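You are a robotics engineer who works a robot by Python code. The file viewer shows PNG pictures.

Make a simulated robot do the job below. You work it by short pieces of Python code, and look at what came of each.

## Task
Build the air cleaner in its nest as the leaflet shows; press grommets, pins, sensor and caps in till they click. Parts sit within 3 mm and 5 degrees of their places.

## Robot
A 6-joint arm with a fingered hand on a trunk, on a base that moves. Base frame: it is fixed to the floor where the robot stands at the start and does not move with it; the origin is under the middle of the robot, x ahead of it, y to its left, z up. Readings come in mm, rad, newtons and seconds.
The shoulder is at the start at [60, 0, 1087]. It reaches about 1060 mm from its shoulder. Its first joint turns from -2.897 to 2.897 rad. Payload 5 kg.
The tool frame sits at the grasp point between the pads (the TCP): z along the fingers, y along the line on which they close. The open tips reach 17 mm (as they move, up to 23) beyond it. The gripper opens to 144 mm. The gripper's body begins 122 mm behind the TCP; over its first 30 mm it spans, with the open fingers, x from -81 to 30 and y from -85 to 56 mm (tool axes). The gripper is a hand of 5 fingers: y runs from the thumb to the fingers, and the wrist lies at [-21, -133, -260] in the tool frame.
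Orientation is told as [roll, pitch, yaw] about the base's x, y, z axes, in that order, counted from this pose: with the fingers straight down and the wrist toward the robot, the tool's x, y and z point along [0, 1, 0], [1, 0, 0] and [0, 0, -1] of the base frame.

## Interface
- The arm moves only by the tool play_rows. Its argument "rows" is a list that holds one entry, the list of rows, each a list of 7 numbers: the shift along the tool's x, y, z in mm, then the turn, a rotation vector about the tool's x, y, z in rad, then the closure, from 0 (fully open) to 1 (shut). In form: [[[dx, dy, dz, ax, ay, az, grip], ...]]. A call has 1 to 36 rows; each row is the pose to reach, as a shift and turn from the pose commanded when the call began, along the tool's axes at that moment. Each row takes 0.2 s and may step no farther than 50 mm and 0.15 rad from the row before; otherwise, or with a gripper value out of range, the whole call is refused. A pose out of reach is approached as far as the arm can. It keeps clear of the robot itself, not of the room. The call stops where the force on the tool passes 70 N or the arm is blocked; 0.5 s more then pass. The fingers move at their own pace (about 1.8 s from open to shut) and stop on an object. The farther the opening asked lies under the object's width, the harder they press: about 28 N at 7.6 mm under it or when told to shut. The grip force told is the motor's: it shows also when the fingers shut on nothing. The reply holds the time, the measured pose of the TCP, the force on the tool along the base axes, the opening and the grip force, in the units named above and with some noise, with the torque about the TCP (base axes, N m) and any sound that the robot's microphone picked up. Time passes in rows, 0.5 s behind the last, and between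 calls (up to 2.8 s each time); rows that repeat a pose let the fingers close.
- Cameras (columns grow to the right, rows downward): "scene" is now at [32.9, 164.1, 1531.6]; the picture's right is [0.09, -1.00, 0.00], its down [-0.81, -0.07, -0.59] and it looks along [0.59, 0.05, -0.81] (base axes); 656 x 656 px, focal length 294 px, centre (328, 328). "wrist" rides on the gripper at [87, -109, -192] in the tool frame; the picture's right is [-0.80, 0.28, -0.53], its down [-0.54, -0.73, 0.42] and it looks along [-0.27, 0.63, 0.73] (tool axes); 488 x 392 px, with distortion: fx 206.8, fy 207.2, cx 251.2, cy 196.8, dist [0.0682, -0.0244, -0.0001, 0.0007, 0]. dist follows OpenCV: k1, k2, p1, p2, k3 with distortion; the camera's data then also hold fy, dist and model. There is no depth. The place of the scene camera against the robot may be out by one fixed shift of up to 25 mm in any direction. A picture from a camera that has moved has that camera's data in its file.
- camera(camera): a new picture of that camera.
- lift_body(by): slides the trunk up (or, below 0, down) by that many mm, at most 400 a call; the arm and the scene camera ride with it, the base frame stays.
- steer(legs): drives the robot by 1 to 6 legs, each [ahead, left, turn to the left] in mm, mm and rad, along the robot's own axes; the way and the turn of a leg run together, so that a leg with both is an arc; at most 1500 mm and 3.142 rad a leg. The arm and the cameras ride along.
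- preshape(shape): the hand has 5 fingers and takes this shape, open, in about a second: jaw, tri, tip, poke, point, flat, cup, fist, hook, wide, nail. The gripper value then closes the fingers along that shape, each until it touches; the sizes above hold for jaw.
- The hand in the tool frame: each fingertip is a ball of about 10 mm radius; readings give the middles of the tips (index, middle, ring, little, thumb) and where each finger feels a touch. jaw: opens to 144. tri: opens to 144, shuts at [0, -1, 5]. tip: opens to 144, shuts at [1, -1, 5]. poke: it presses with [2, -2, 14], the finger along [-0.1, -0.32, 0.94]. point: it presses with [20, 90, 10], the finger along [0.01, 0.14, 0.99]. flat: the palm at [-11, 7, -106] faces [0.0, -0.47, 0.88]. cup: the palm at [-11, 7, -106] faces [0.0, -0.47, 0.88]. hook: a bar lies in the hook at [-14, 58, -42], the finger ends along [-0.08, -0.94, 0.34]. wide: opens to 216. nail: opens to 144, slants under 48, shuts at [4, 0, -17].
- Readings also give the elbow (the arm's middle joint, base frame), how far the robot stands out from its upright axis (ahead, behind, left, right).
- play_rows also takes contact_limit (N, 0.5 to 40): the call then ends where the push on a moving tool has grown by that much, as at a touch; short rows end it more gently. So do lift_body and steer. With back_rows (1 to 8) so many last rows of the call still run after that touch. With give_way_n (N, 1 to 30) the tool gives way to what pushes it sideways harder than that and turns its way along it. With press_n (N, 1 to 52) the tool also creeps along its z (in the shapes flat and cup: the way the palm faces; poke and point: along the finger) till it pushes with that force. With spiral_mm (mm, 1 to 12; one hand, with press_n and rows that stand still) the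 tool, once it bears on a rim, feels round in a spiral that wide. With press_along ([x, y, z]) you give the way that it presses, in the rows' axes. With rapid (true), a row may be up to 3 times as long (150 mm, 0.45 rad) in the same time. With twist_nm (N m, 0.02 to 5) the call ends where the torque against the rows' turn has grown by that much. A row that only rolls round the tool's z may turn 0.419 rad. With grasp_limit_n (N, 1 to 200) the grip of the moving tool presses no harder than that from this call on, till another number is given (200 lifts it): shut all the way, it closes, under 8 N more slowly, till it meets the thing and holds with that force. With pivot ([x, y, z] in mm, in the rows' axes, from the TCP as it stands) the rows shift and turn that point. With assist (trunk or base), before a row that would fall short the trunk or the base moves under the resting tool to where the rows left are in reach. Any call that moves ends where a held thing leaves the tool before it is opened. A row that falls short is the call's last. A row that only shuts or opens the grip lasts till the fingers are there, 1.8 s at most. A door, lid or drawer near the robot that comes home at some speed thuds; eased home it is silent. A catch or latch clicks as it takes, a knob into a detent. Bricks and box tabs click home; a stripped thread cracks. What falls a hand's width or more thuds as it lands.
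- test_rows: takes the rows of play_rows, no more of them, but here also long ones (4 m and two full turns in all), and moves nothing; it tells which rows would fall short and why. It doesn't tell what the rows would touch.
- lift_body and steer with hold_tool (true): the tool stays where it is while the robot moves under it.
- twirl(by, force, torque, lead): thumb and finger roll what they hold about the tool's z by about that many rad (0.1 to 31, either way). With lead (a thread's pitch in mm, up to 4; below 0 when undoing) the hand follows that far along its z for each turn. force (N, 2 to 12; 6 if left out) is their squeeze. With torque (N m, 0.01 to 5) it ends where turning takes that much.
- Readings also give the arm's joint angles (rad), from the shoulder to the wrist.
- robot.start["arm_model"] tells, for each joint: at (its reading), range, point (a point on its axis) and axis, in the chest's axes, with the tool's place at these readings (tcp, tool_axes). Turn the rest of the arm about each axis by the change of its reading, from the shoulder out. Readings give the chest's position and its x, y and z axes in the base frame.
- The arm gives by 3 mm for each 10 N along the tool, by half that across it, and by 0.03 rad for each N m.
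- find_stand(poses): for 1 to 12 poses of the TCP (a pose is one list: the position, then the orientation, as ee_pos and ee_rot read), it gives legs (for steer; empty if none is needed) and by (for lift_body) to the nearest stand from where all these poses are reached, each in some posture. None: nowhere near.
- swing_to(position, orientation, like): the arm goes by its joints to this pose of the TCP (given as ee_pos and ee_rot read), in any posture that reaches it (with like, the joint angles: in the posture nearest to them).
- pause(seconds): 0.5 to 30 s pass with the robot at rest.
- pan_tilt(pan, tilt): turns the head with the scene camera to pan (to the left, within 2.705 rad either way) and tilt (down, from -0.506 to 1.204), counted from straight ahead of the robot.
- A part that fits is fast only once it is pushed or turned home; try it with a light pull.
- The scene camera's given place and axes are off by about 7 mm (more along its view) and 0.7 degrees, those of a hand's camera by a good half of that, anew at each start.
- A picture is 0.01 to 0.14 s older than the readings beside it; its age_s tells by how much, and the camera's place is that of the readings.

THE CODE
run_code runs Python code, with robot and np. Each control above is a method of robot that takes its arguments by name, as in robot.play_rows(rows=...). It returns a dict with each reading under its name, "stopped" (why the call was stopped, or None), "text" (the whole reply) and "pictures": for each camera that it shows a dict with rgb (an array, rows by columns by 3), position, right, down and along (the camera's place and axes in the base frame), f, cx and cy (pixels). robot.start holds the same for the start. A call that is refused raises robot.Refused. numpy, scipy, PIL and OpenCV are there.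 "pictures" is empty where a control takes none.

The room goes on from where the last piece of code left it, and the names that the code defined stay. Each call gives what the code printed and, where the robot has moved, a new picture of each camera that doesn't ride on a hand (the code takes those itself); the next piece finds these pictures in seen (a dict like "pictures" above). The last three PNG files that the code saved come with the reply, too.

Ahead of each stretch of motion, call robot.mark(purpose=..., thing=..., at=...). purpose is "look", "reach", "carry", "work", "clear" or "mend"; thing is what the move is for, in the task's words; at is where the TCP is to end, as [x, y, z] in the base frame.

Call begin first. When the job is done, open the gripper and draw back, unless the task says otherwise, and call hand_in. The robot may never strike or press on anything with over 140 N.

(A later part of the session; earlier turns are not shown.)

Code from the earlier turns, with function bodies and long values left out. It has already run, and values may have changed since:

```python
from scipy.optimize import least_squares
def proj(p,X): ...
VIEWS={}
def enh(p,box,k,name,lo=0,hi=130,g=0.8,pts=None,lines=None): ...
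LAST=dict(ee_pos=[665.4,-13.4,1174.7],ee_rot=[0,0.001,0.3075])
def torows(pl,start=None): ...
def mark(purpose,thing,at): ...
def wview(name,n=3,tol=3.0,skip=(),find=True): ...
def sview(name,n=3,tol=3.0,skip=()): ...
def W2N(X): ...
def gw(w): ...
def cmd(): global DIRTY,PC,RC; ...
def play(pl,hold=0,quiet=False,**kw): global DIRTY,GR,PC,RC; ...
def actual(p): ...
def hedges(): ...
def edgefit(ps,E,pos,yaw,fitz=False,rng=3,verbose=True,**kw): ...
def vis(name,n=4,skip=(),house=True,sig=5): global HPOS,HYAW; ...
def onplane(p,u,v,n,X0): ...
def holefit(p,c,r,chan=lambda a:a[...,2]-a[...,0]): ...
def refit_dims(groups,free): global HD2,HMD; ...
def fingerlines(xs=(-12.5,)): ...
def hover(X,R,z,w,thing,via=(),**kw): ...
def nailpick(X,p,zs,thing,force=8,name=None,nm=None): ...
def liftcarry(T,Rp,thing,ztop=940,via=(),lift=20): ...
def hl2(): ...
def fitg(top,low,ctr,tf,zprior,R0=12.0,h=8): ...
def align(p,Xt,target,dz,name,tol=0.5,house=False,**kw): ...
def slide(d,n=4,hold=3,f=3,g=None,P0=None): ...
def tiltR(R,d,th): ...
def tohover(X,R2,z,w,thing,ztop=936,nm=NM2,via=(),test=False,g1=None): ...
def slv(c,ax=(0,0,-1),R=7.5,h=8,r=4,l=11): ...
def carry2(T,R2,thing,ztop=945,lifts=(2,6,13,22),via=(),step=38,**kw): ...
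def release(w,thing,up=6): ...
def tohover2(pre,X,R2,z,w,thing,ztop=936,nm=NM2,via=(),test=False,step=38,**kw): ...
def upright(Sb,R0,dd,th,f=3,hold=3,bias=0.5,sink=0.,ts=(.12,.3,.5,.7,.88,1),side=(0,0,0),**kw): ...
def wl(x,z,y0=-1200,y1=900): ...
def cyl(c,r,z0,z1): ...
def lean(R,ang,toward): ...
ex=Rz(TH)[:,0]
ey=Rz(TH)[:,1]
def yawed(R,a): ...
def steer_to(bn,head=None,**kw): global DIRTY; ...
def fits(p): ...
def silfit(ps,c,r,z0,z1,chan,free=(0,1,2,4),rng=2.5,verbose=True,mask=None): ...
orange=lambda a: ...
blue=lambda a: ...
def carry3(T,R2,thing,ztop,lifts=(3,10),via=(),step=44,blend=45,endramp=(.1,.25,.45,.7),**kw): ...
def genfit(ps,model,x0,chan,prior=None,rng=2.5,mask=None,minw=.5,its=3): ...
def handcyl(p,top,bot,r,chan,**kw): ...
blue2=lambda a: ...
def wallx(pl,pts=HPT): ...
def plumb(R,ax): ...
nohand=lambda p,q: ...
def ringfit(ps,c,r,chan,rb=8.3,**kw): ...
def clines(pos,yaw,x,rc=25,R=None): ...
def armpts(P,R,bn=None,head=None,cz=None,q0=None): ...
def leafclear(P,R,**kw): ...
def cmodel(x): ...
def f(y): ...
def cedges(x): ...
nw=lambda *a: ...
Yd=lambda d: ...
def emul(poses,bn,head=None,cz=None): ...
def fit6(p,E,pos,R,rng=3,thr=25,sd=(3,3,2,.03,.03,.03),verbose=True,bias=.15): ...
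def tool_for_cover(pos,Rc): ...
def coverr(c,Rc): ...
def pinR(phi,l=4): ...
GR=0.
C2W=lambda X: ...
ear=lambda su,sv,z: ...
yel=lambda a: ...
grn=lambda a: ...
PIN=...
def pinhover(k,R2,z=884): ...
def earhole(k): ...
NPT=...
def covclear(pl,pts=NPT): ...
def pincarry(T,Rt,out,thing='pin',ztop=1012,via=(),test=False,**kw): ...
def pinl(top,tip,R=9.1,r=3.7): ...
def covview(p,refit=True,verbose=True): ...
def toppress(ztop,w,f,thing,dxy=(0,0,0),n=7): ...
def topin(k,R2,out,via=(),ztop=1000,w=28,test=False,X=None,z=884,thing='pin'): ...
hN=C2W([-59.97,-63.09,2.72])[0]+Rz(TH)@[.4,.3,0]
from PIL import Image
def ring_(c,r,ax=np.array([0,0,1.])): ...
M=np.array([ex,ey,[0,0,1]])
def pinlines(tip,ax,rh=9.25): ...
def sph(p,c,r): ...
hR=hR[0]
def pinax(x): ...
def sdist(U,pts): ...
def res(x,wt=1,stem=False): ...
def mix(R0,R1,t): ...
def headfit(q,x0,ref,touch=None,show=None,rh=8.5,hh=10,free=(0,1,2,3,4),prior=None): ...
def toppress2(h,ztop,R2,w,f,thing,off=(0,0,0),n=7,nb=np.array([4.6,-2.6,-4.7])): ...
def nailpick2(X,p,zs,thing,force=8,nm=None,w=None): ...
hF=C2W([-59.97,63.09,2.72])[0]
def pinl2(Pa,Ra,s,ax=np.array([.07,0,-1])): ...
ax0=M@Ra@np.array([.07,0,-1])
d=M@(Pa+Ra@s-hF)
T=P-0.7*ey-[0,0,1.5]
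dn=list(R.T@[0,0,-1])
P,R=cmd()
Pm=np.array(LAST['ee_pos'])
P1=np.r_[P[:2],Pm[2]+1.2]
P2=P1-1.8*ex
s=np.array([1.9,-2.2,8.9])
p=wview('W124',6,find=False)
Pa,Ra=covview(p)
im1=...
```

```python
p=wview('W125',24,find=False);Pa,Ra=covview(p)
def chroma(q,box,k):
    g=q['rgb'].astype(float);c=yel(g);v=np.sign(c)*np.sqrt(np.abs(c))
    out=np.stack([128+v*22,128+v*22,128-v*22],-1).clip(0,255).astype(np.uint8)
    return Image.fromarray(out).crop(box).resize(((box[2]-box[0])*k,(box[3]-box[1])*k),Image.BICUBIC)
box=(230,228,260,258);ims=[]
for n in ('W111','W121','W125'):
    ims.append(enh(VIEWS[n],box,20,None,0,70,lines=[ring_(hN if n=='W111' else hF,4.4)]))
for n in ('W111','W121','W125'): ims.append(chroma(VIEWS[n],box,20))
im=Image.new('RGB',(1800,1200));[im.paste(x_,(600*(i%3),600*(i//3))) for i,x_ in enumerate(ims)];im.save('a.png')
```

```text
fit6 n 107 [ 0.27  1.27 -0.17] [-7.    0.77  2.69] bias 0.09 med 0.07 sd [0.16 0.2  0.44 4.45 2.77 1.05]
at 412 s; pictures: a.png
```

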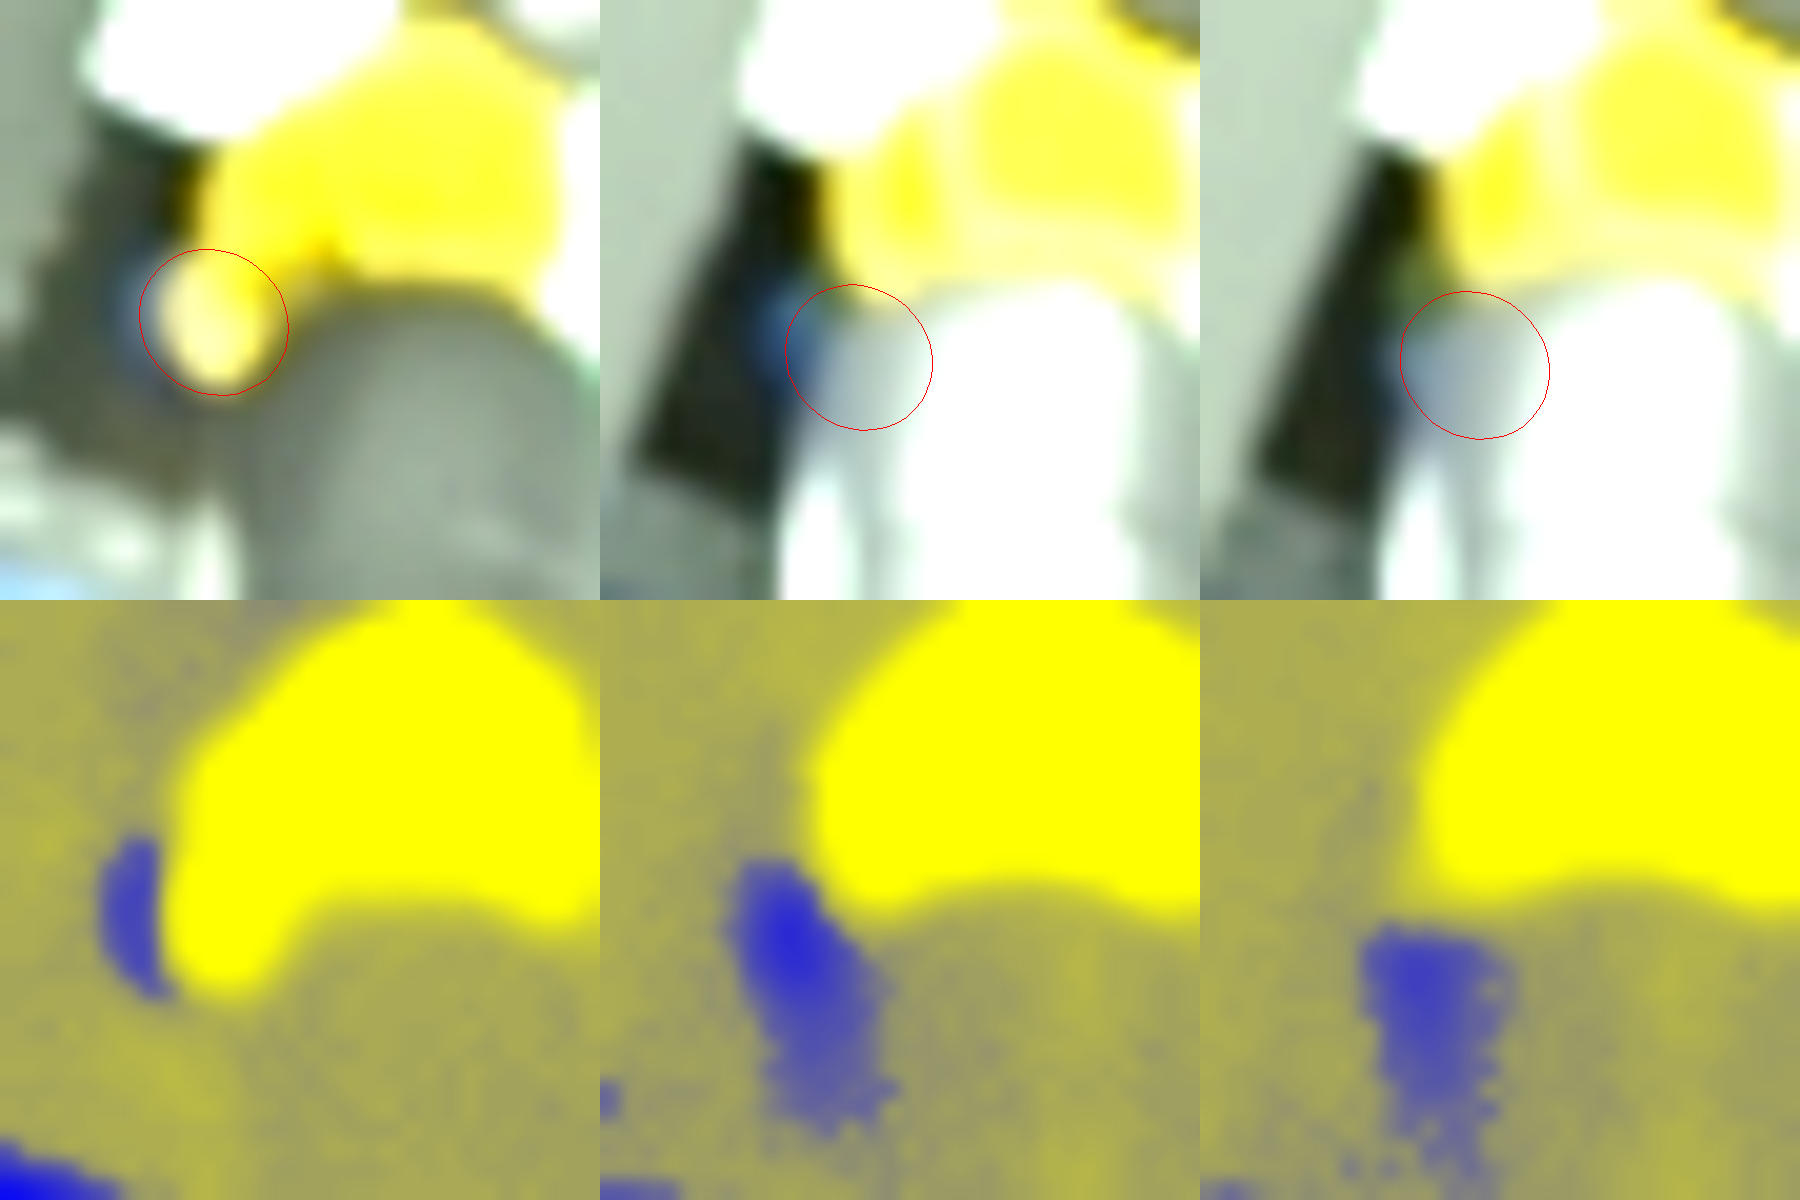

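```python
ims=[]
for n,ref in (('W120',np.r_[PIN['P4'][:2],869.8-16.5]),('W121',hF),('W123',hF),('W125',hF),('W111',hN),('W103',hR)):
    q=VIEWS[n];Pq,Rq=actual(q);a0=M@Rq@np.array([.07,0,-1])
    k=1 if n=='W120' else 0
    def pr(xx):
        a=Rq.T@pinax(xx);c=Rq.T@(ref+M.T@xx[:3]-Pq);return [a[1]/.02,(a[0]-.07)/.5]
    x,im1=headfit(q,np.r_[M@(Pq+Rq@[4.5,-2,-17]-ref),a0[0],a0[1]],ref,hh=9.5,prior=pr);ims.append(im1)
im=Image.new('RGB',(1800,1200));[im.paste(x_,(600*(i%3),600*(i//3))) for i,x_ in enumerate(ims)];im.save('a.png')
```

```text
W120 top [-1.53  0.79 27.23] tilt [-3.84  3.52] tip [ 0.11 -0.71  2.83] n 18 cost 2.2 tool top [  5.35  -2.91 -18.99] ax [ 0.16 -0.   -0.99] sd [0.5  0.2  0.71 0.03 0.03]
W121 top [ 3.76 -1.72 31.71] tilt [9.14 0.07] tip [-0.14 -1.75  7.53] n 18 cost 2.2 tool top [  5.54  -3.2  -17.67] ax [ 0.14  0.   -0.99] sd [0.28 0.45 0.79 0.04 0.02]
W123 top [ 3.79 -0.33 27.26] tilt [ 7.93 -0.16] tip [ 0.41 -0.26  2.99] n 17 cost 1.9 tool top [  5.76  -3.06 -17.73] ax [ 0.16 -0.   -0.99] sd [0.22 0.38 0.71 0.04 0.02]
W125 top [ 2.97  0.25 27.3 ] tilt [ 3.33 -0.42] tip [1.54 0.43 2.84] n 15 cost 1.3 tool top [  5.57  -3.17 -17.3 ] ax [ 0.24  0.   -0.97] sd [0.24 0.38 0.73 0.03 0.02]
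W111 top [-6.36  2.43 26.66] tilt [-11.21  -0.42] tip [-1.6   2.6   2.63] n 20 cost 17.2 tool top [  5.79  -4.48 -15.49] ax [ 0.11  0.01 -0.99] sd [0.27 0.65 1.09 0.04 0.02]
W103 top [-3.68  0.04 24.56] tilt [-10.    -0.54] tip [0.58 0.27 0.43] n 19 cost 14.5 tool top [  4.71  -3.   -14.25] ax [ 0.13  0.01 -0.99] sd [0.25 0.5  0.89 0.04 0.02]
at 412 s; pictures: a.png
```

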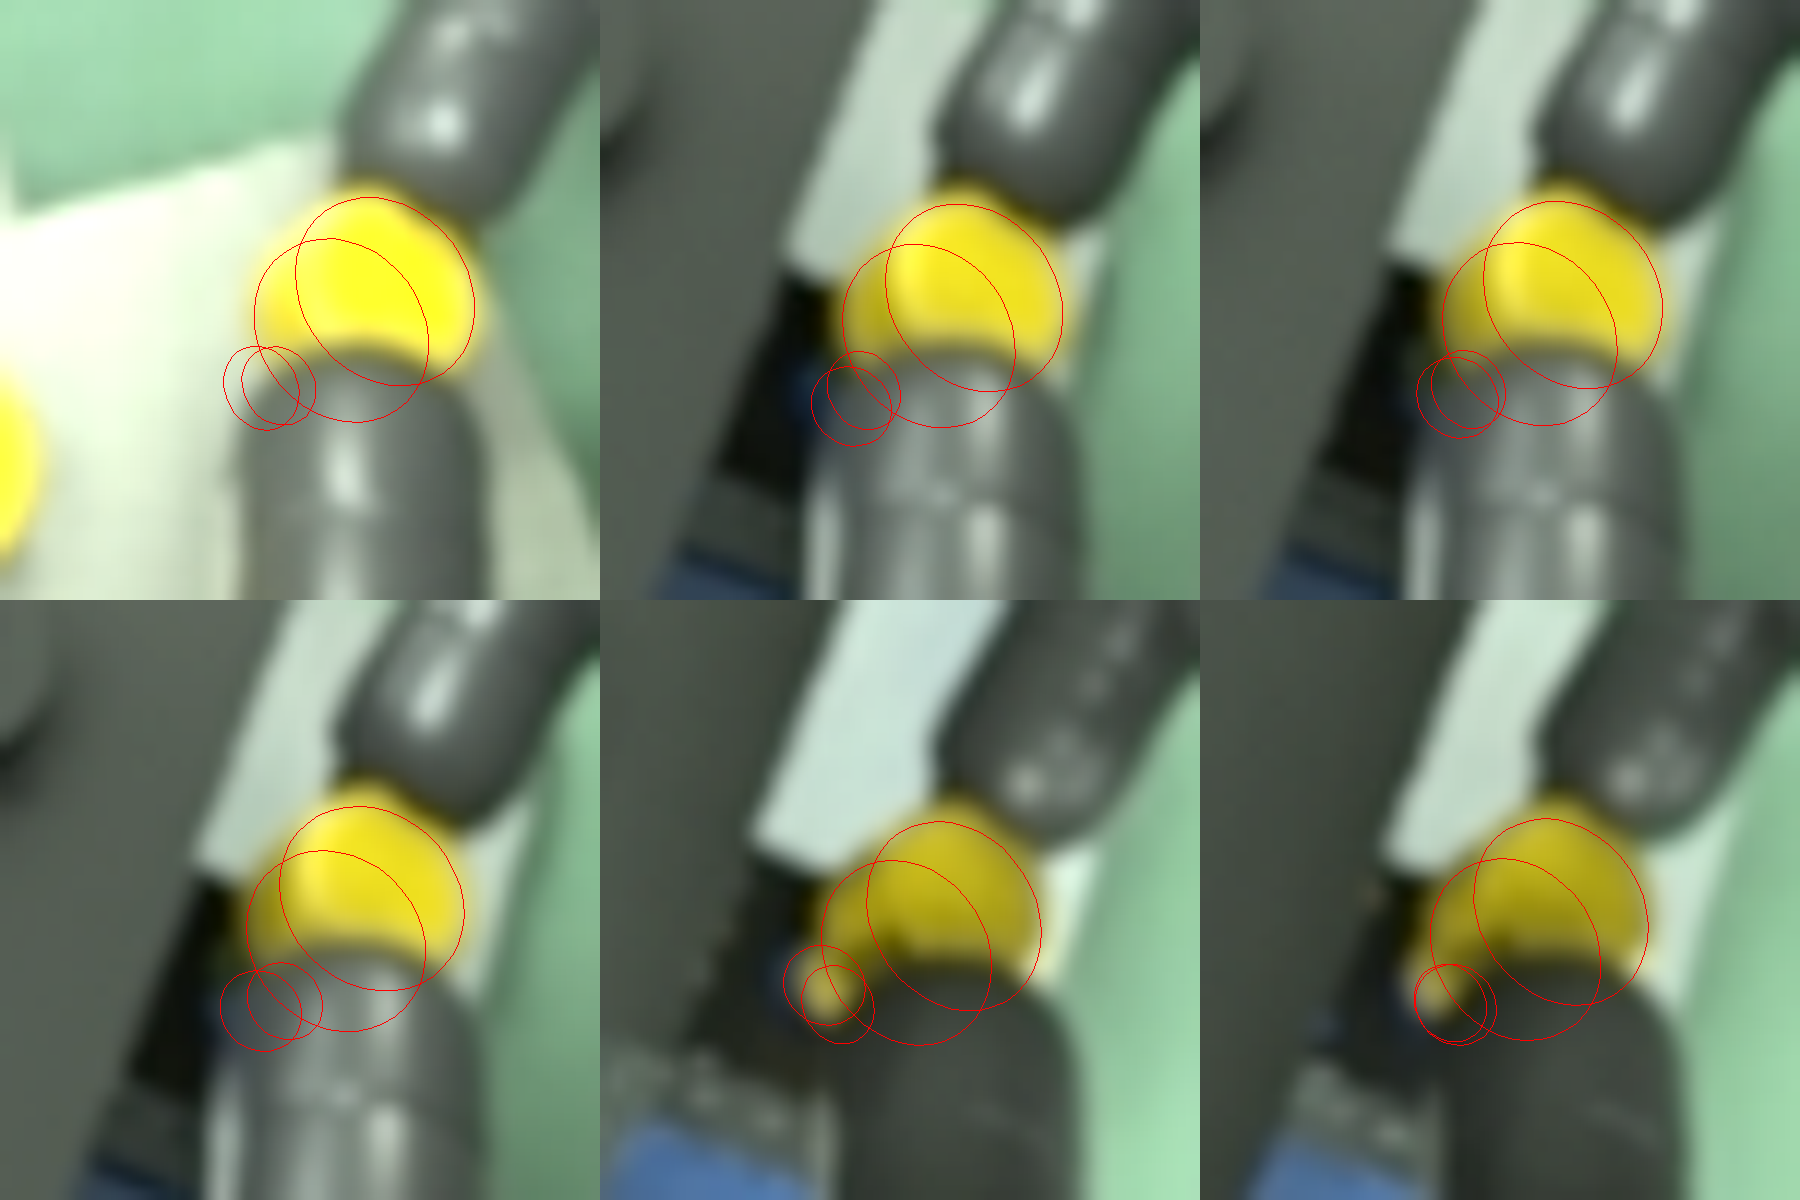

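```python
P,R=cmd();print(M@(P-hF),M@(np.array(LAST['ee_pos'])-hF))
offs=[(-.2,-.4),(-.4,-.8),(-.6,-1.2),(-.7,-1.6),(-.7,-2.0),(-.6,-2.3)]
pl=[(P+ex*a_+ey*b_+[0,0,.3],R,GR) for a_,b_ in offs]
r=play(pl,hold=2,press_n=2,press_along=dn);print(M@(np.array(LAST['ee_pos'])-hF))
p=wview('W126',12,find=False);Pa,Ra=covview(p);print('tip-hole',M@(Pa+Ra@s-hF))
x,im1=headfit(p,np.r_[M@(Pa+Ra@[4.5,-2,-17]-hF),ax0[0],ax0[1]],hF,hh=9.5,prior=lambda xx:[(xx[3]-ax0[0])/.06,(xx[4]-ax0[1])/.03])
im=Image.new('RGB',(1200,600));im.paste(im1,(0,0));im.paste(enh(p,box,20,None,0,70,lines=[ring_(hF,4.4)]),(600,0));im.save('a.png')
```

```text
[4.21 4.42 7.63] [3.72 4.94 8.38]
t 414.2 pos [535.2, 446.7, 925.5] rot [0.3, 0.0, 1.861] F [0.6, 1.0, 2.2] T [0.02, 0.02, -0.03] w 12.0 gf 9.4 q [-0.307, 0.354, 0.0, 1.607, 0.278, 1.553, -1.847] chest z 969.9  
  >> ['mean force: [0.7, 0.85, 2.62]', 'touch: [[5.4, 7.4, -16.0], -, -, -, [5.0, -10.6, -15.1]]', "joints allow a turn about the tool's z of: [3.142, -0.873]"]
   err [-0.61 -0.66  0.55] [-1.09  3.21 -1.2 ] tips [5.5, 13.9, -15.7] [4.7, -20.3, -18.2]
[2.84 1.66 8.48]
fit6 n 110 [ 0.89  0.09 -0.17] [-1.56 -0.08  0.92] bias -0.00 med 0.06 sd [0.09 0.08 0.27 3.3  2.56 0.95]
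tip-hole [-2.44 -0.43  0.82]
W126 top [ 1.96 -1.35 26.85] tilt [ 2.71 -0.27] tip [ 0.8  -1.24  2.37] n 15 cost 4.8 tool top [  5.39  -3.08 -17.26] ax [ 0.25 -0.   -0.97] sd [0.23 0.39 0.75 0.03 0.03]
at 414 s; pictures: scene, a.png
```

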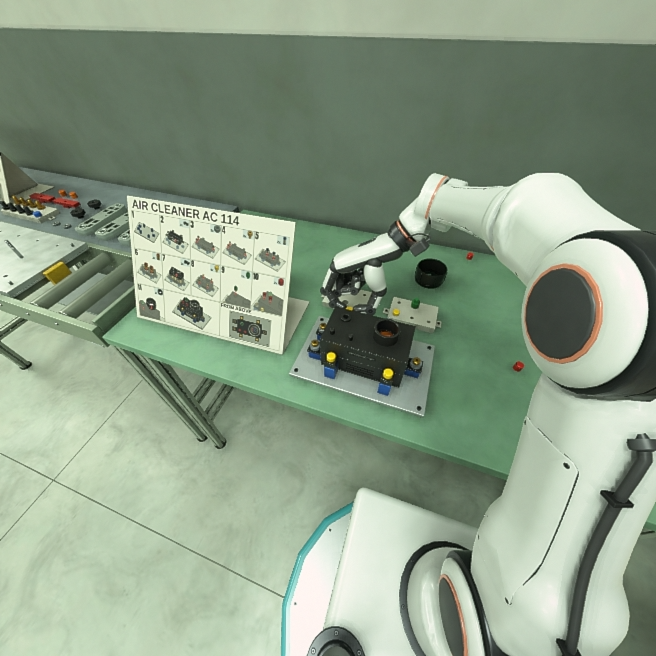

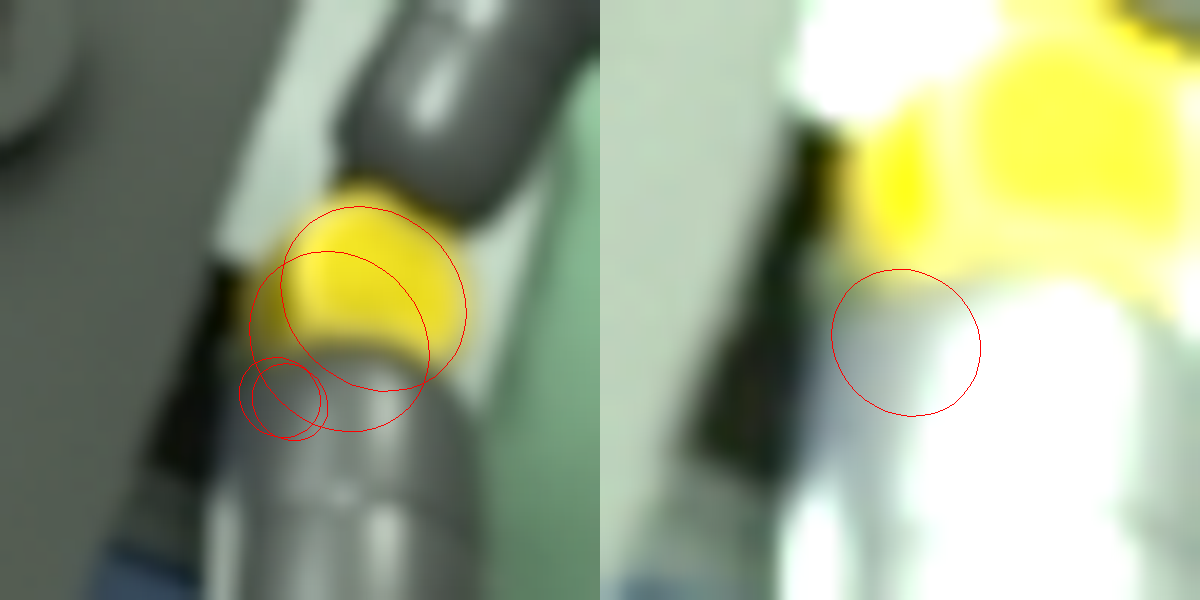

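```python
P,R=cmd();Pm=np.array(LAST['ee_pos']);s=np.array([0.5,-2.4,8.5]);R3=pinR(90,29)
S0=np.r_[P[:2],Pm[2]]+R@s
pl=[]
for t,dz,dx in ((0,1.5,0),(.25,2.5,-.4),(.6,3,-1.2),(.9,3,-1.8),(1,2.3,-2)):
    Ri=mix(R,R3,t);pl.append((S0+[0,0,dz]+ex*dx+ey*.5*t-Ri@s,Ri,GR))
print(robot.test_rows(rows=[torows(pl,cmd())])['text'].split('\n')[0],[covclear([q],NPT[1:])[0] for q in pl],leafclear(*pl[-1][:2])[2:])
mark('mend','pin',pl[-1][0]);play(pl,quiet=True)
P,R=cmd();dn=list(R.T@[0,0,-1]);print(M@(np.array(LAST['ee_pos'])+R@s-hF))
r=play([(P+ex*s_-[0,0,z_],R,GR) for s_,z_ in ((0,1),(0,2),(0,2.3),(.7,2.5),(1.4,2.7),(2.1,2.9),(2.8,3))],hold=1,press_n=2,press_along=dn)
print(M@(np.array(LAST['ee_pos'])+R@s-hF))
p=wview('W127',12,find=False);Pa,Ra=covview(p);print('tip-hole',M@(Pa+Ra@s-hF))
a0=M@Ra@np.array([.18,0,-1]);x,im1=headfit(p,np.r_[M@(Pa+Ra@[5,-3,-17]-hF),a0[0],a0[1]],hF,hh=9.5,prior=pr.__class__(pr.__code__,globals()) if False else (lambda xx:[(xx[4]-a0[1])/.03]))
im=Image.new('RGB',(1200,600));im.paste(im1,(0,0));im.paste(enh(p,box,20,None,0,70,lines=[ring_(hF,4.4)]),(600,0));im.save('a.png')
```

```text
every row is in reach [3.9, 4.3, 4.6, 4.9, 5.0] (np.float64(484.6355089748723), np.float64(285.2208034636623), np.float64(54.132512540362086))
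[-0.88  0.67  2.39]
t 417.4 pos [537.9, 448.2, 922.3] rot [0.504, 0.006, 1.861] F [0.4, 0.8, -0.3] T [0.0, 0.0, 0.0] w 11.9 gf 8.7 q [-0.283, 0.51, 0.0, 1.45, 0.206, 1.784, -1.843] chest z 969.9  
  >> ['touch: [[5.4, 6.9, -16.3], -, -, -, [5.6, -11.1, -16.6]]', "joints allow a turn about the tool's z of: [2.967, -0.698]"]
   err [-0.01 -0.29 -1.71] [-5.13 -3.78 -1.09] tips [5.5, 13.9, -15.7] [4.7, -20.3, -18.2]
[ 1.3  -0.08 -1.91]
fit6 n 91 [ 0.3   0.51 -0.11] [-0.07 -0.65 -1.96] bias 0.08 med 0.04 sd [1.05 0.6  1.1  3.5  2.78 2.4 ]
tip-hole [ 0.77 -0.39 -1.83]
W127 top [ 8.88 -1.14 24.19] tilt [24.84  0.7 ] tip [-1.42 -1.44  1.96] n 17 cost 1.7 tool top [  5.96  -3.28 -18.2 ] ax [ 0.07  0.01 -1.  ] sd [0.26 0.36 0.71 0.05 0.03]
at 417 s; pictures: scene, a.png
```

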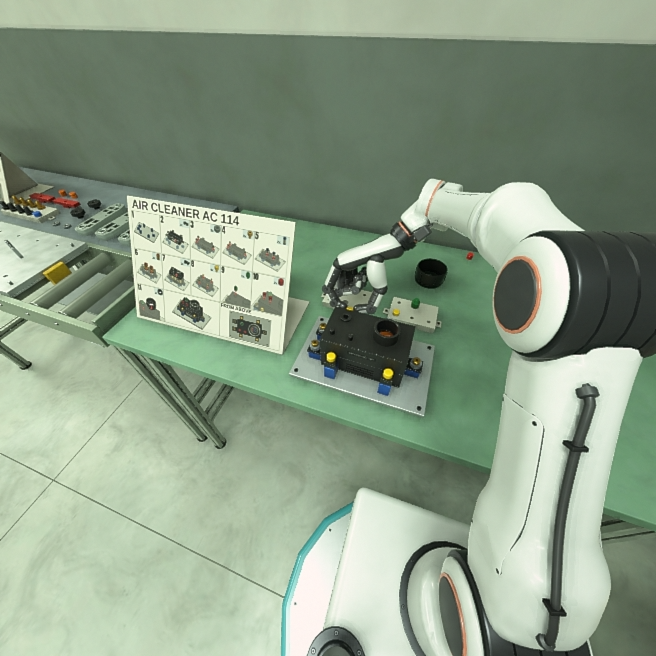

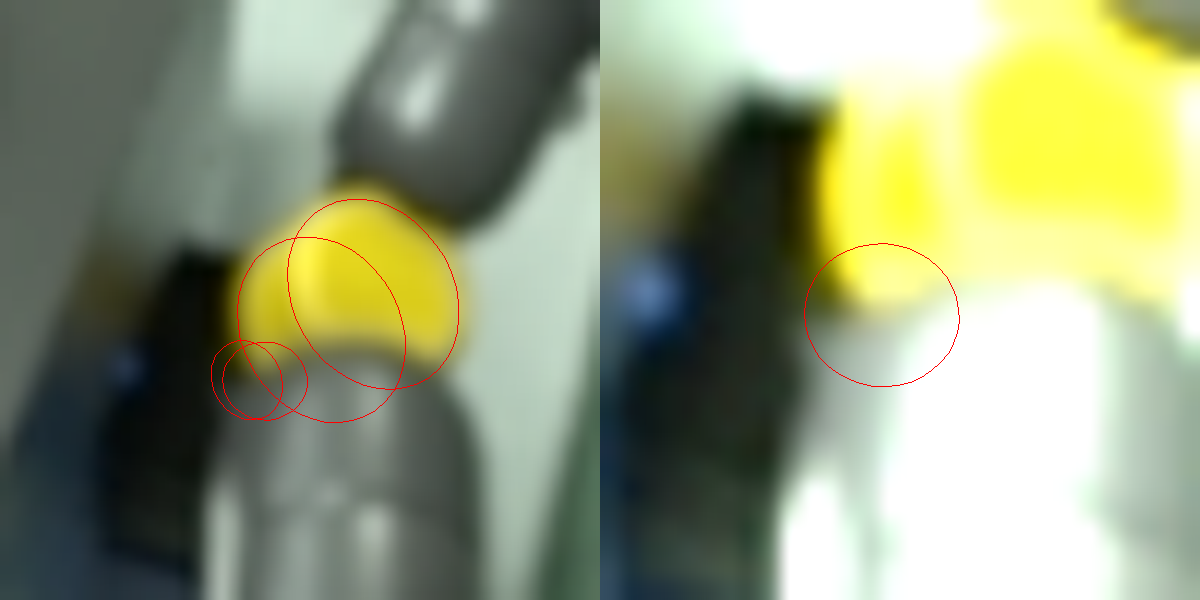

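```python
def pinup(h,Pa,Ra,R2,hd=np.array([4.9,-2.8,-17.6]),end=(0,0),L=23,f=2.5,ts=(.1,.25,.42,.6,.78,.92,1),hold=2,**kw):
    P,R=cmd();c0=M@(Pa+Ra@hd-h);e=(P+R@hd)-(Pa+Ra@hd);e[2]=np.array(LAST['ee_pos'])[2]-Pa[2]
    d0=c0[:2]-end;a0=np.linalg.norm(d0);pl=[];z0=np.sqrt(L*L-a0*a0)
    for t in ts:
        d=d0*(1-t);c=np.r_[d+end,c0[2]+np.sqrt(L*L-d@d)-z0-2*t];Ri=mix(R,R2,t);pl.append((h+M.T@c+e-Ri@hd,Ri,GR))
    print('head from',c0);mark('work','pin',pl[-1][0]-[0,0,6])
    return play(pl,hold=hold,press_n=f,press_along=list(R.T@[0,0,-1]),**kw)
r=pinup(hF,Pa,Ra,pinR(90,10),end=np.array([-.2,0]))
p=wview('W128',8,find=False);Pa,Ra=covview(p);print('head',M@(Pa+Ra@[4.9,-2.8,-17.6]-hF))
enh(p,(217,207,277,267),12,'a.png',0,200,lines=[ring_(hF+[0,0,z],8.5) for z in (12,22)])
```

```text
head from [ 9.51 -0.67 23.15]
t 419.4 pos [535.8, 448.3, 919.5] rot [0.181, -0.001, 1.858] F [3.9, 1.6, 4.9] T [-0.03, 0.11, 0.03] w 9.4 gf 9.1 q [-0.326, 0.276, 0.0, 1.705, 0.332, 1.396, -1.854] chest z 969.9  
  >> ['mean force: [3.83, 1.0, 4.5]', 'touch: [[8.9, 6.8, -8.3], -, -, -, [10.9, -10.5, -7.7]]', "joints allow a turn about the tool's z of: [3.491, -0.873]"]
   err [ 1.44  0.56 -2.57] [-0.89  6.48 -4.1 ] tips [5.5, 13.2, -15.6] [3.6, -18.5, -17.8]
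fit6 n 71 [-0.34 -0.03 -0.33] [-0.23 -1.34  5.85] bias 0.07 med 0.06 sd [0.16 0.31 0.44 3.7  2.74 2.36]
head [ 2.91 -0.27 20.95]
at 419 s; pictures: scene, a.png
```

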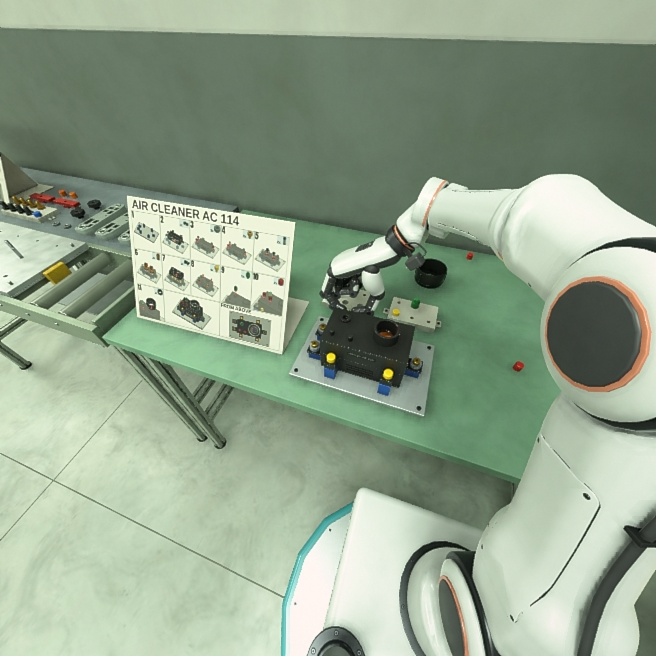

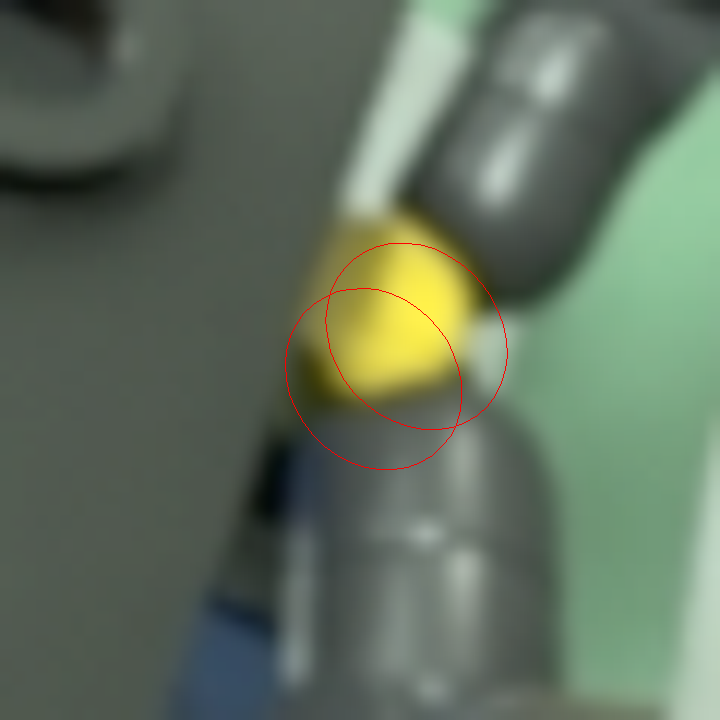

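```python
EPs=np.array([(362,214),(395,212),(430,232),(462,265),(474,300),(468,335),(455,362)])/12+[217,207]-.5
tips=np.array(LAST['fingertips']);balls=Pa+tips[[0,4]]@Ra.T;print((balls-hF)@M.T)
def res2(x):
    a=np.arcsin(x[0]/22);xx=np.r_[x,a,x[1]/22];ax=pinax(xx);c=hF+M.T@x
    U=proj(p,np.r_[ring_(c,8.5,ax),ring_(c-10*ax,8.5,ax)]);r=list((sdist(U,EPs)-.5)/.4)
    for b_ in balls:
        v=b_-c;h_=v@ax;r.append((np.linalg.norm(v-h_*ax)-17.3)/.6)
    return np.array(r+[x[1]/1.5])
o=least_squares(res2,[-4,0,22]);print(o.x,o.cost,np.sqrt(np.diag(np.linalg.inv(o.jac.T@o.jac))))
x=o.x;ax=pinax(np.r_[x,np.arcsin(x[0]/22),x[1]/22]);c=hF+M.T@x
q=sview('S22');u=proj(q,np.array([hF]))[0].astype(int)
im=Image.new('RGB',(1440,720));im.paste(enh(p,(217,207,277,267),12,None,0,200,lines=[ring_(c,8.5,ax),ring_(c-10*ax,8.5,ax)]),(0,0));im.paste(enh(q,(u[0]-20,u[1]-25,u[0]+20,u[1]+15),18,None,0,220),(720,0));im.save('a.png')
```

```text
[[  2.12  15.75  19.13]
 [  4.07 -15.98  20.88]]
[-5.56 -0.71 24.2 ] 1.5135830285265066 [0.37 0.63 0.88]
S22 ['NFL', 'NFR', 'NNL', 'NNR', 'H1R', 'H2L', 'H2R', 'P1', 'C1', 'C2']
at 419 s; pictures: a.png
```

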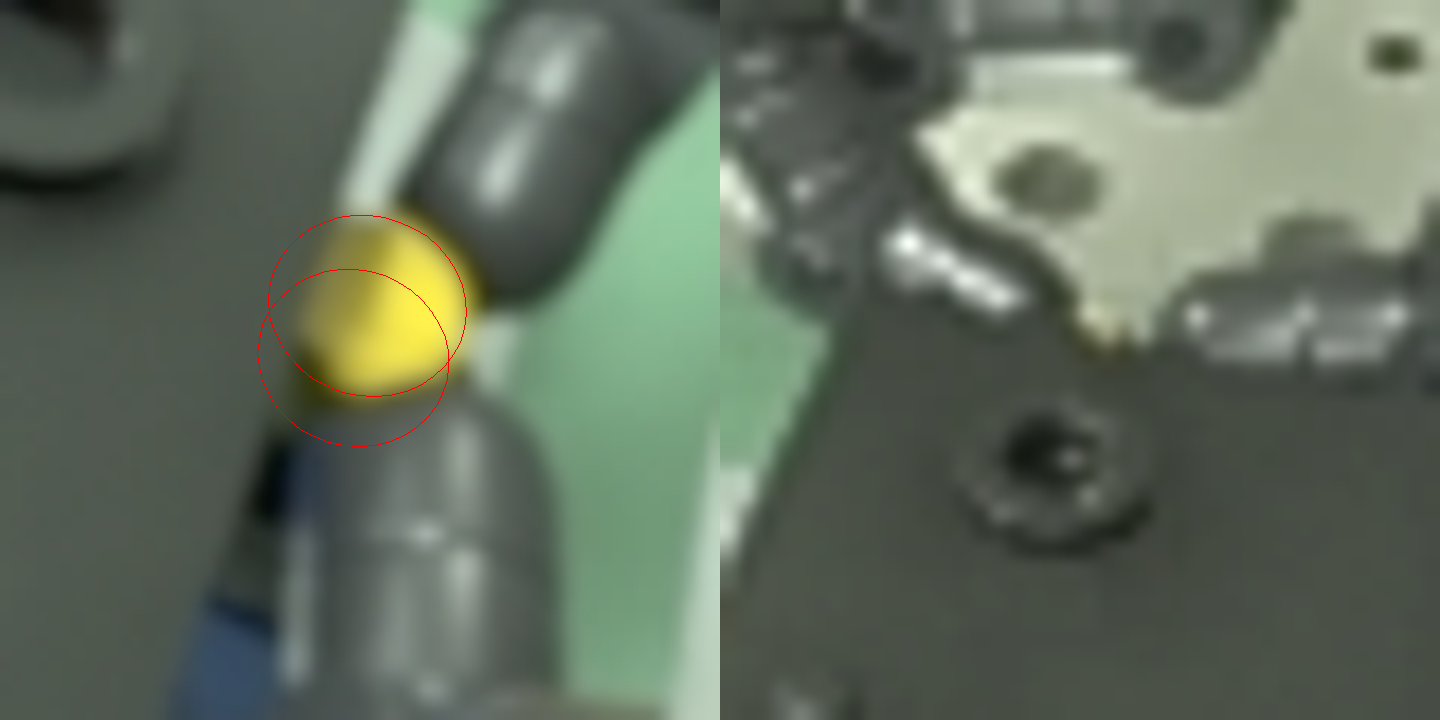

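```python
nb=np.array([4.6,-2.6,-4.7])
P,R=cmd();Pm=np.array(LAST['ee_pos']);print(M@(P+R@nb-hF),M@(Pa+Ra@nb-hF))
P0=np.r_[P[:2],Pm[2]];T=hF+M.T@np.array([-2.7,0.2,27.5])-R@nb
pl=[(P0,R,gw(24)),(P0+[0,0,2],R,gw(24)),((P0+T)/2+[0,0,2.5],R,gw(24)),(T,R,gw(24)),(T,R,1.0)]
mark('mend','pin',T-[0,0,8]);play(pl,grasp_limit_n=14,quiet=True)
p=wview('W129',4,find=False);Pa,Ra=covview(p);print('nails',M@(Pa+Ra@nb-hF))
q=sview('S23');u=proj(q,np.array([hF]))[0].astype(int)
im=Image.new('RGB',(1440,720));im.paste(enh(p,(217,207,277,267),12,None,0,200,lines=[ring_(c,8.5,ax),ring_(c-10*ax,8.5,ax)]),(0,0));im.paste(enh(q,(u[0]-20,u[1]-25,u[0]+20,u[1]+15),18,None,0,220),(720,0));im.save('a.png')
```

```text
[-1.04  0.42  6.79] [ 0.88 -0.02  8.21]
fit6 n 80 [-1.36  0.26 -0.85] [-0.73  0.18  9.31] bias 0.06 med 0.06 sd [0.13 0.24 0.49 3.57 2.69 1.57]
nails [-1.67  0.29 28.75]
S23 ['NFL', 'NFR', 'NNL', 'NNR', 'H1R', 'H2L', 'H2R', 'P1', 'C1', 'C2']
at 422 s; pictures: scene, a.png
```

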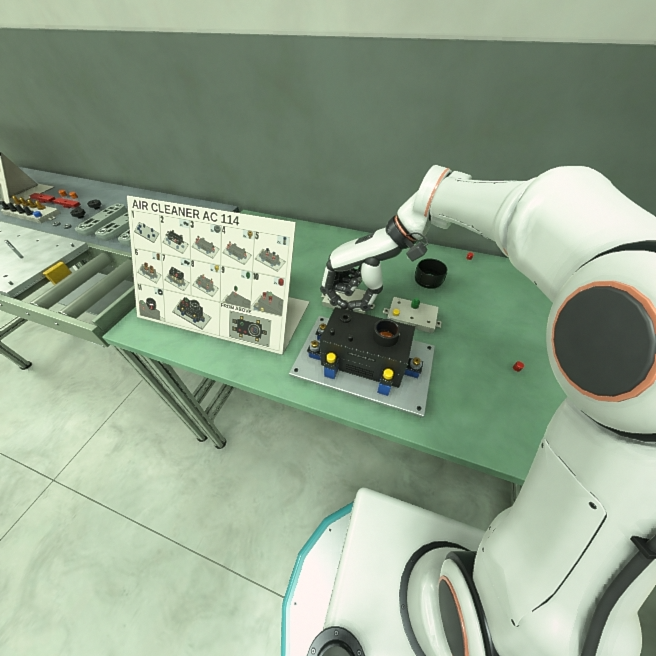

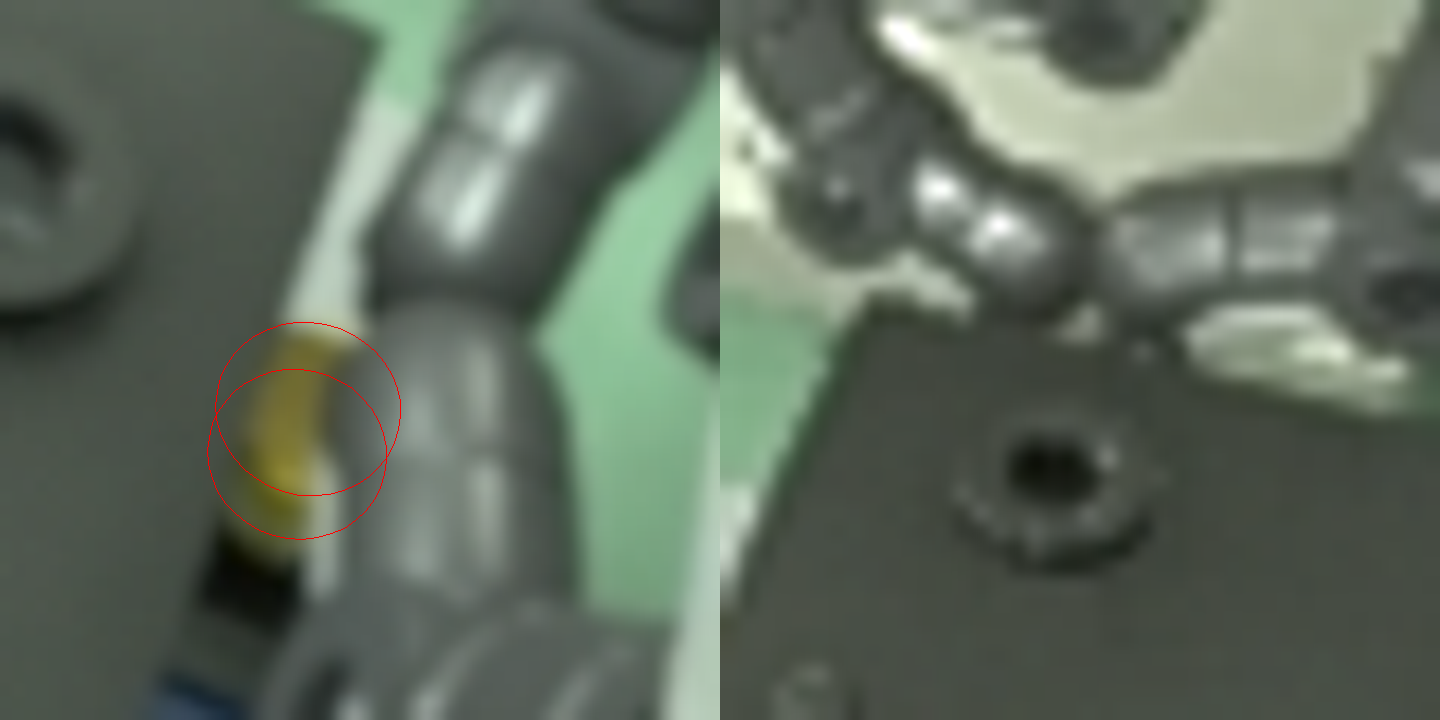

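```python
P,R=cmd();dn=list(R.T@[0,0,-1]);mark('work','pin',P+ex*3.5-[0,0,12])
r=play([(P+ex*s_-[0,0,z_],R,1.0) for s_,z_ in ((-.4,2),(-.6,3.5),(-.6,4),(0,4),(.7,4),(1.4,4),(2.1,4),(2.8,4),(3.3,4))],hold=2,press_n=4,press_along=dn)
p=wview('W130',4,find=False);Pa,Ra=covview(p);print('nails',M@(Pa+Ra@nb-hF))
zt=(M@(Pa+Ra@nb-hF))[2]
enh(p,(217,207,277,267),12,'a.png',0,140,lines=[ring_(hF+[0,0,z],8.5) for z in (zt-10,zt)])
```

```text
t 424.4 pos [536.5, 449.6, 933.2] rot [0.182, -0.001, 1.858] F [0.0, -0.1, 3.4] T [0.0, 0.01, 0.0] w 0.0 gf 14.5 q [-0.326, 0.269, 0.0, 1.682, 0.314, 1.424, -1.843] chest z 969.9  
  >> ['mean force: [0.94, 0.26, 2.95]', "joints allow a turn about the tool's z of: [3.316, -0.873]"]
   err [ 0.22  1.38 -1.89] [-1.06  7.38 -4.29] tips [4.9, 5.8, -16.8] [2.6, -10.5, -18.1]
fit6 n 86 [-0.06  0.98  0.89] [-1.13  1.15 10.59] bias 0.08 med 0.09 sd [0.12 0.23 0.47 3.88 2.91 1.37]
nails [ 1.61 -0.19 20.88]
at 424 s; pictures: scene, a.png
```

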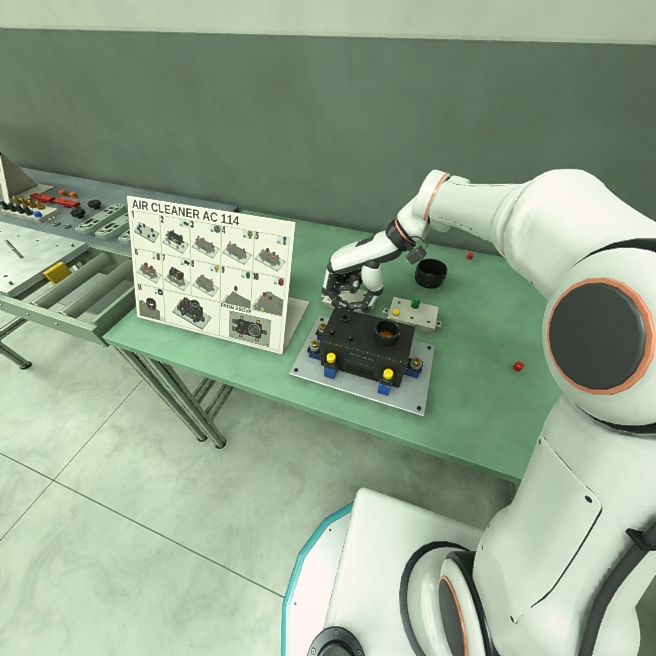

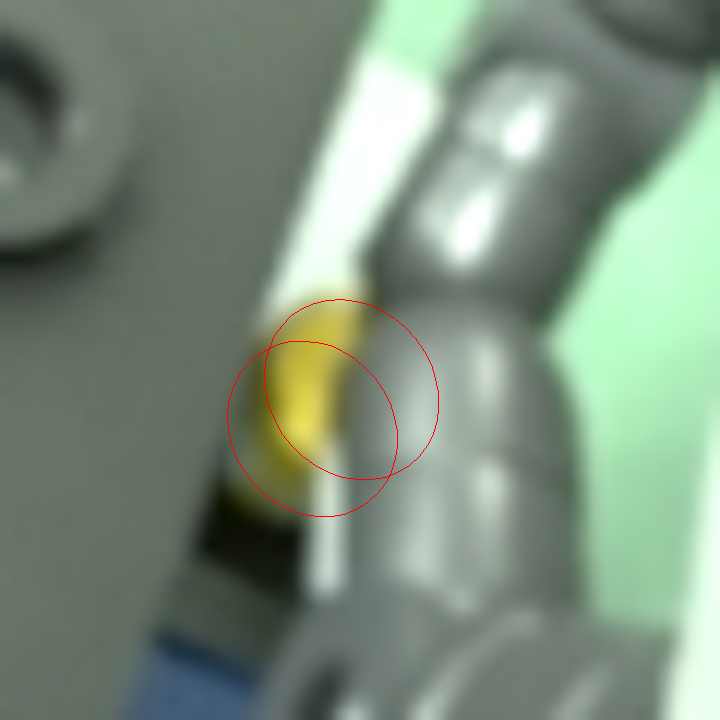

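```python
P,R=cmd()
r=play([(P-[0,0,z_],R,1.0) for z_ in (1,2)],hold=8,press_n=24,press_along=dn)
```

```text
t 426.6 pos [537.6, 450.6, 920.9] rot [0.174, -0.004, 1.863] F [1.1, -2.3, 24.0] T [-0.02, 0.03, 0.03] w 0.0 gf 14.3 q [-0.326, 0.283, 0.0, 1.695, 0.332, 1.398, -1.859] chest z 969.4  
  >> ['mean force: [1.43, -2.2, 19.78]', 'touch: [[2.9, 1.0, -10.2], -, -, -, [2.2, -4.8, -11.0]]', "joints allow a turn about the tool's z of: [3.491, -1.047]", 'heard: snap']
   err [ 1.8   1.69 -6.25] [4.14 0.55 0.77] tips [5.4, 5.0, -17.1] [2.9, -11.0, -18.8]
at 427 s; pictures: scene
```

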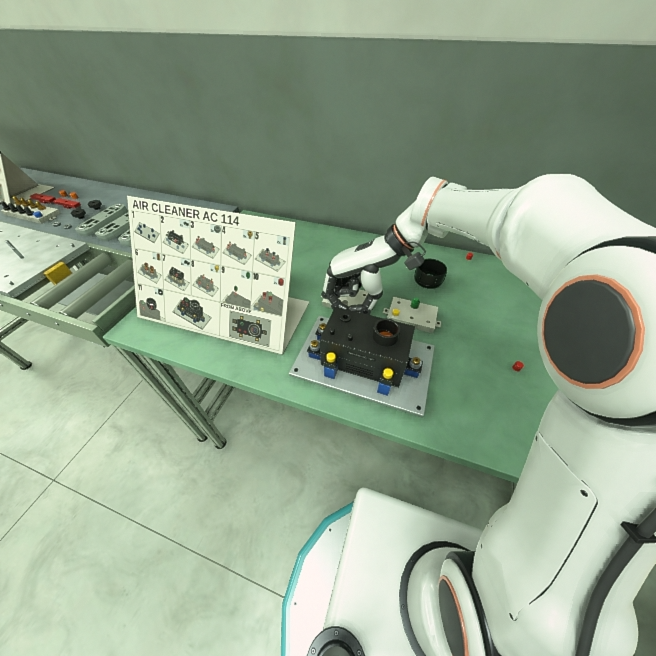

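```python
R2=pinR(45)
pl=topin('P1',R2,ex,ztop=958,test=True,w=24);print(np.array([W2N(q[0]) for q in pl]).round().tolist())
r=topin('P1',R2,ex,ztop=958,w=24)
p=vis('W131',4,skip=['H1L','H2L','P1'],house=False)
Pa,Ra=actual(p);print(W2N(Pa),W2N(p['ee']))
enh(p,(180,160,320,300),6,'a.png',0,255,lines=[ring_(np.r_[PIN['P1'][:2],z],8.5) for z in (869.8,879)])
```

```text
n 12 maxerr 0.0 q end [-0.17  0.16  0.    1.94  0.51  0.75 -1.25] min|q5| 0.75 max q3 1.94 min q3 1.61 maxstep 0.13
every row is in reach leaf [549. 269.  53.] cover [3.6, 7.6, 13.4, 29.1, 38.3, 44.4, 51.1, 58.3, 60.7, 52.9, 52.6, 52.6]
[[67.0, 65.0, 923.0], [71.0, 65.0, 937.0], [76.0, 65.0, 952.0], [92.0, 48.0, 957.0], [106.0, 31.0, 955.0], [120.0, 14.0, 954.0], [134.0, -4.0, 953.0], [148.0, -21.0, 951.0], [162.0, -38.0, 937.0], [164.0, -41.0, 907.0], [164.0, -41.0, 890.0], [164.0, -41.0, 884.0]]
n 12 maxerr 0.0 q end [-0.17  0.16  0.    1.94  0.51  0.75 -1.25] min|q5| 0.75 max q3 1.94 min q3 1.61 maxstep 0.13
every row is in reach leaf [549. 269.  53.] cover [3.6, 7.6, 13.4, 29.1, 38.3, 44.4, 51.1, 58.3, 60.7, 52.9, 52.6, 52.6]
t 429.5 pos [659.9, 375.4, 883.4] rot [0.072, -0.002, 1.077] F [-0.4, -0.1, -0.4] T [-0.01, 0.03, 0.03] w 20.8 gf 0.2 q [-0.161, 0.154, 0.0, 1.943, 0.517, 0.747, -1.269] chest z 969.8  
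  >> ['mean force: [0.28, -0.22, -0.49]', "joints allow a turn about the tool's z of: [0.175, -1.571]"]
   err [ 0.97 -0.42 -0.6 ] [2.8  0.98 0.3 ] tips [3.9, 22.9, -15.0] [2.9, -23.1, -17.8]
W131 ['NFL', 'H1R', 'H2R'] d [-0.41  0.19 -0.54] [-0.5  -0.34  0.57] rms 0.04 bad [] actual-cmd [ 0.56 -0.23 -1.14]
[164.39 -41.22 882.86] [164.74 -41.52 883.4 ]
at 430 s; pictures: scene, a.png
```

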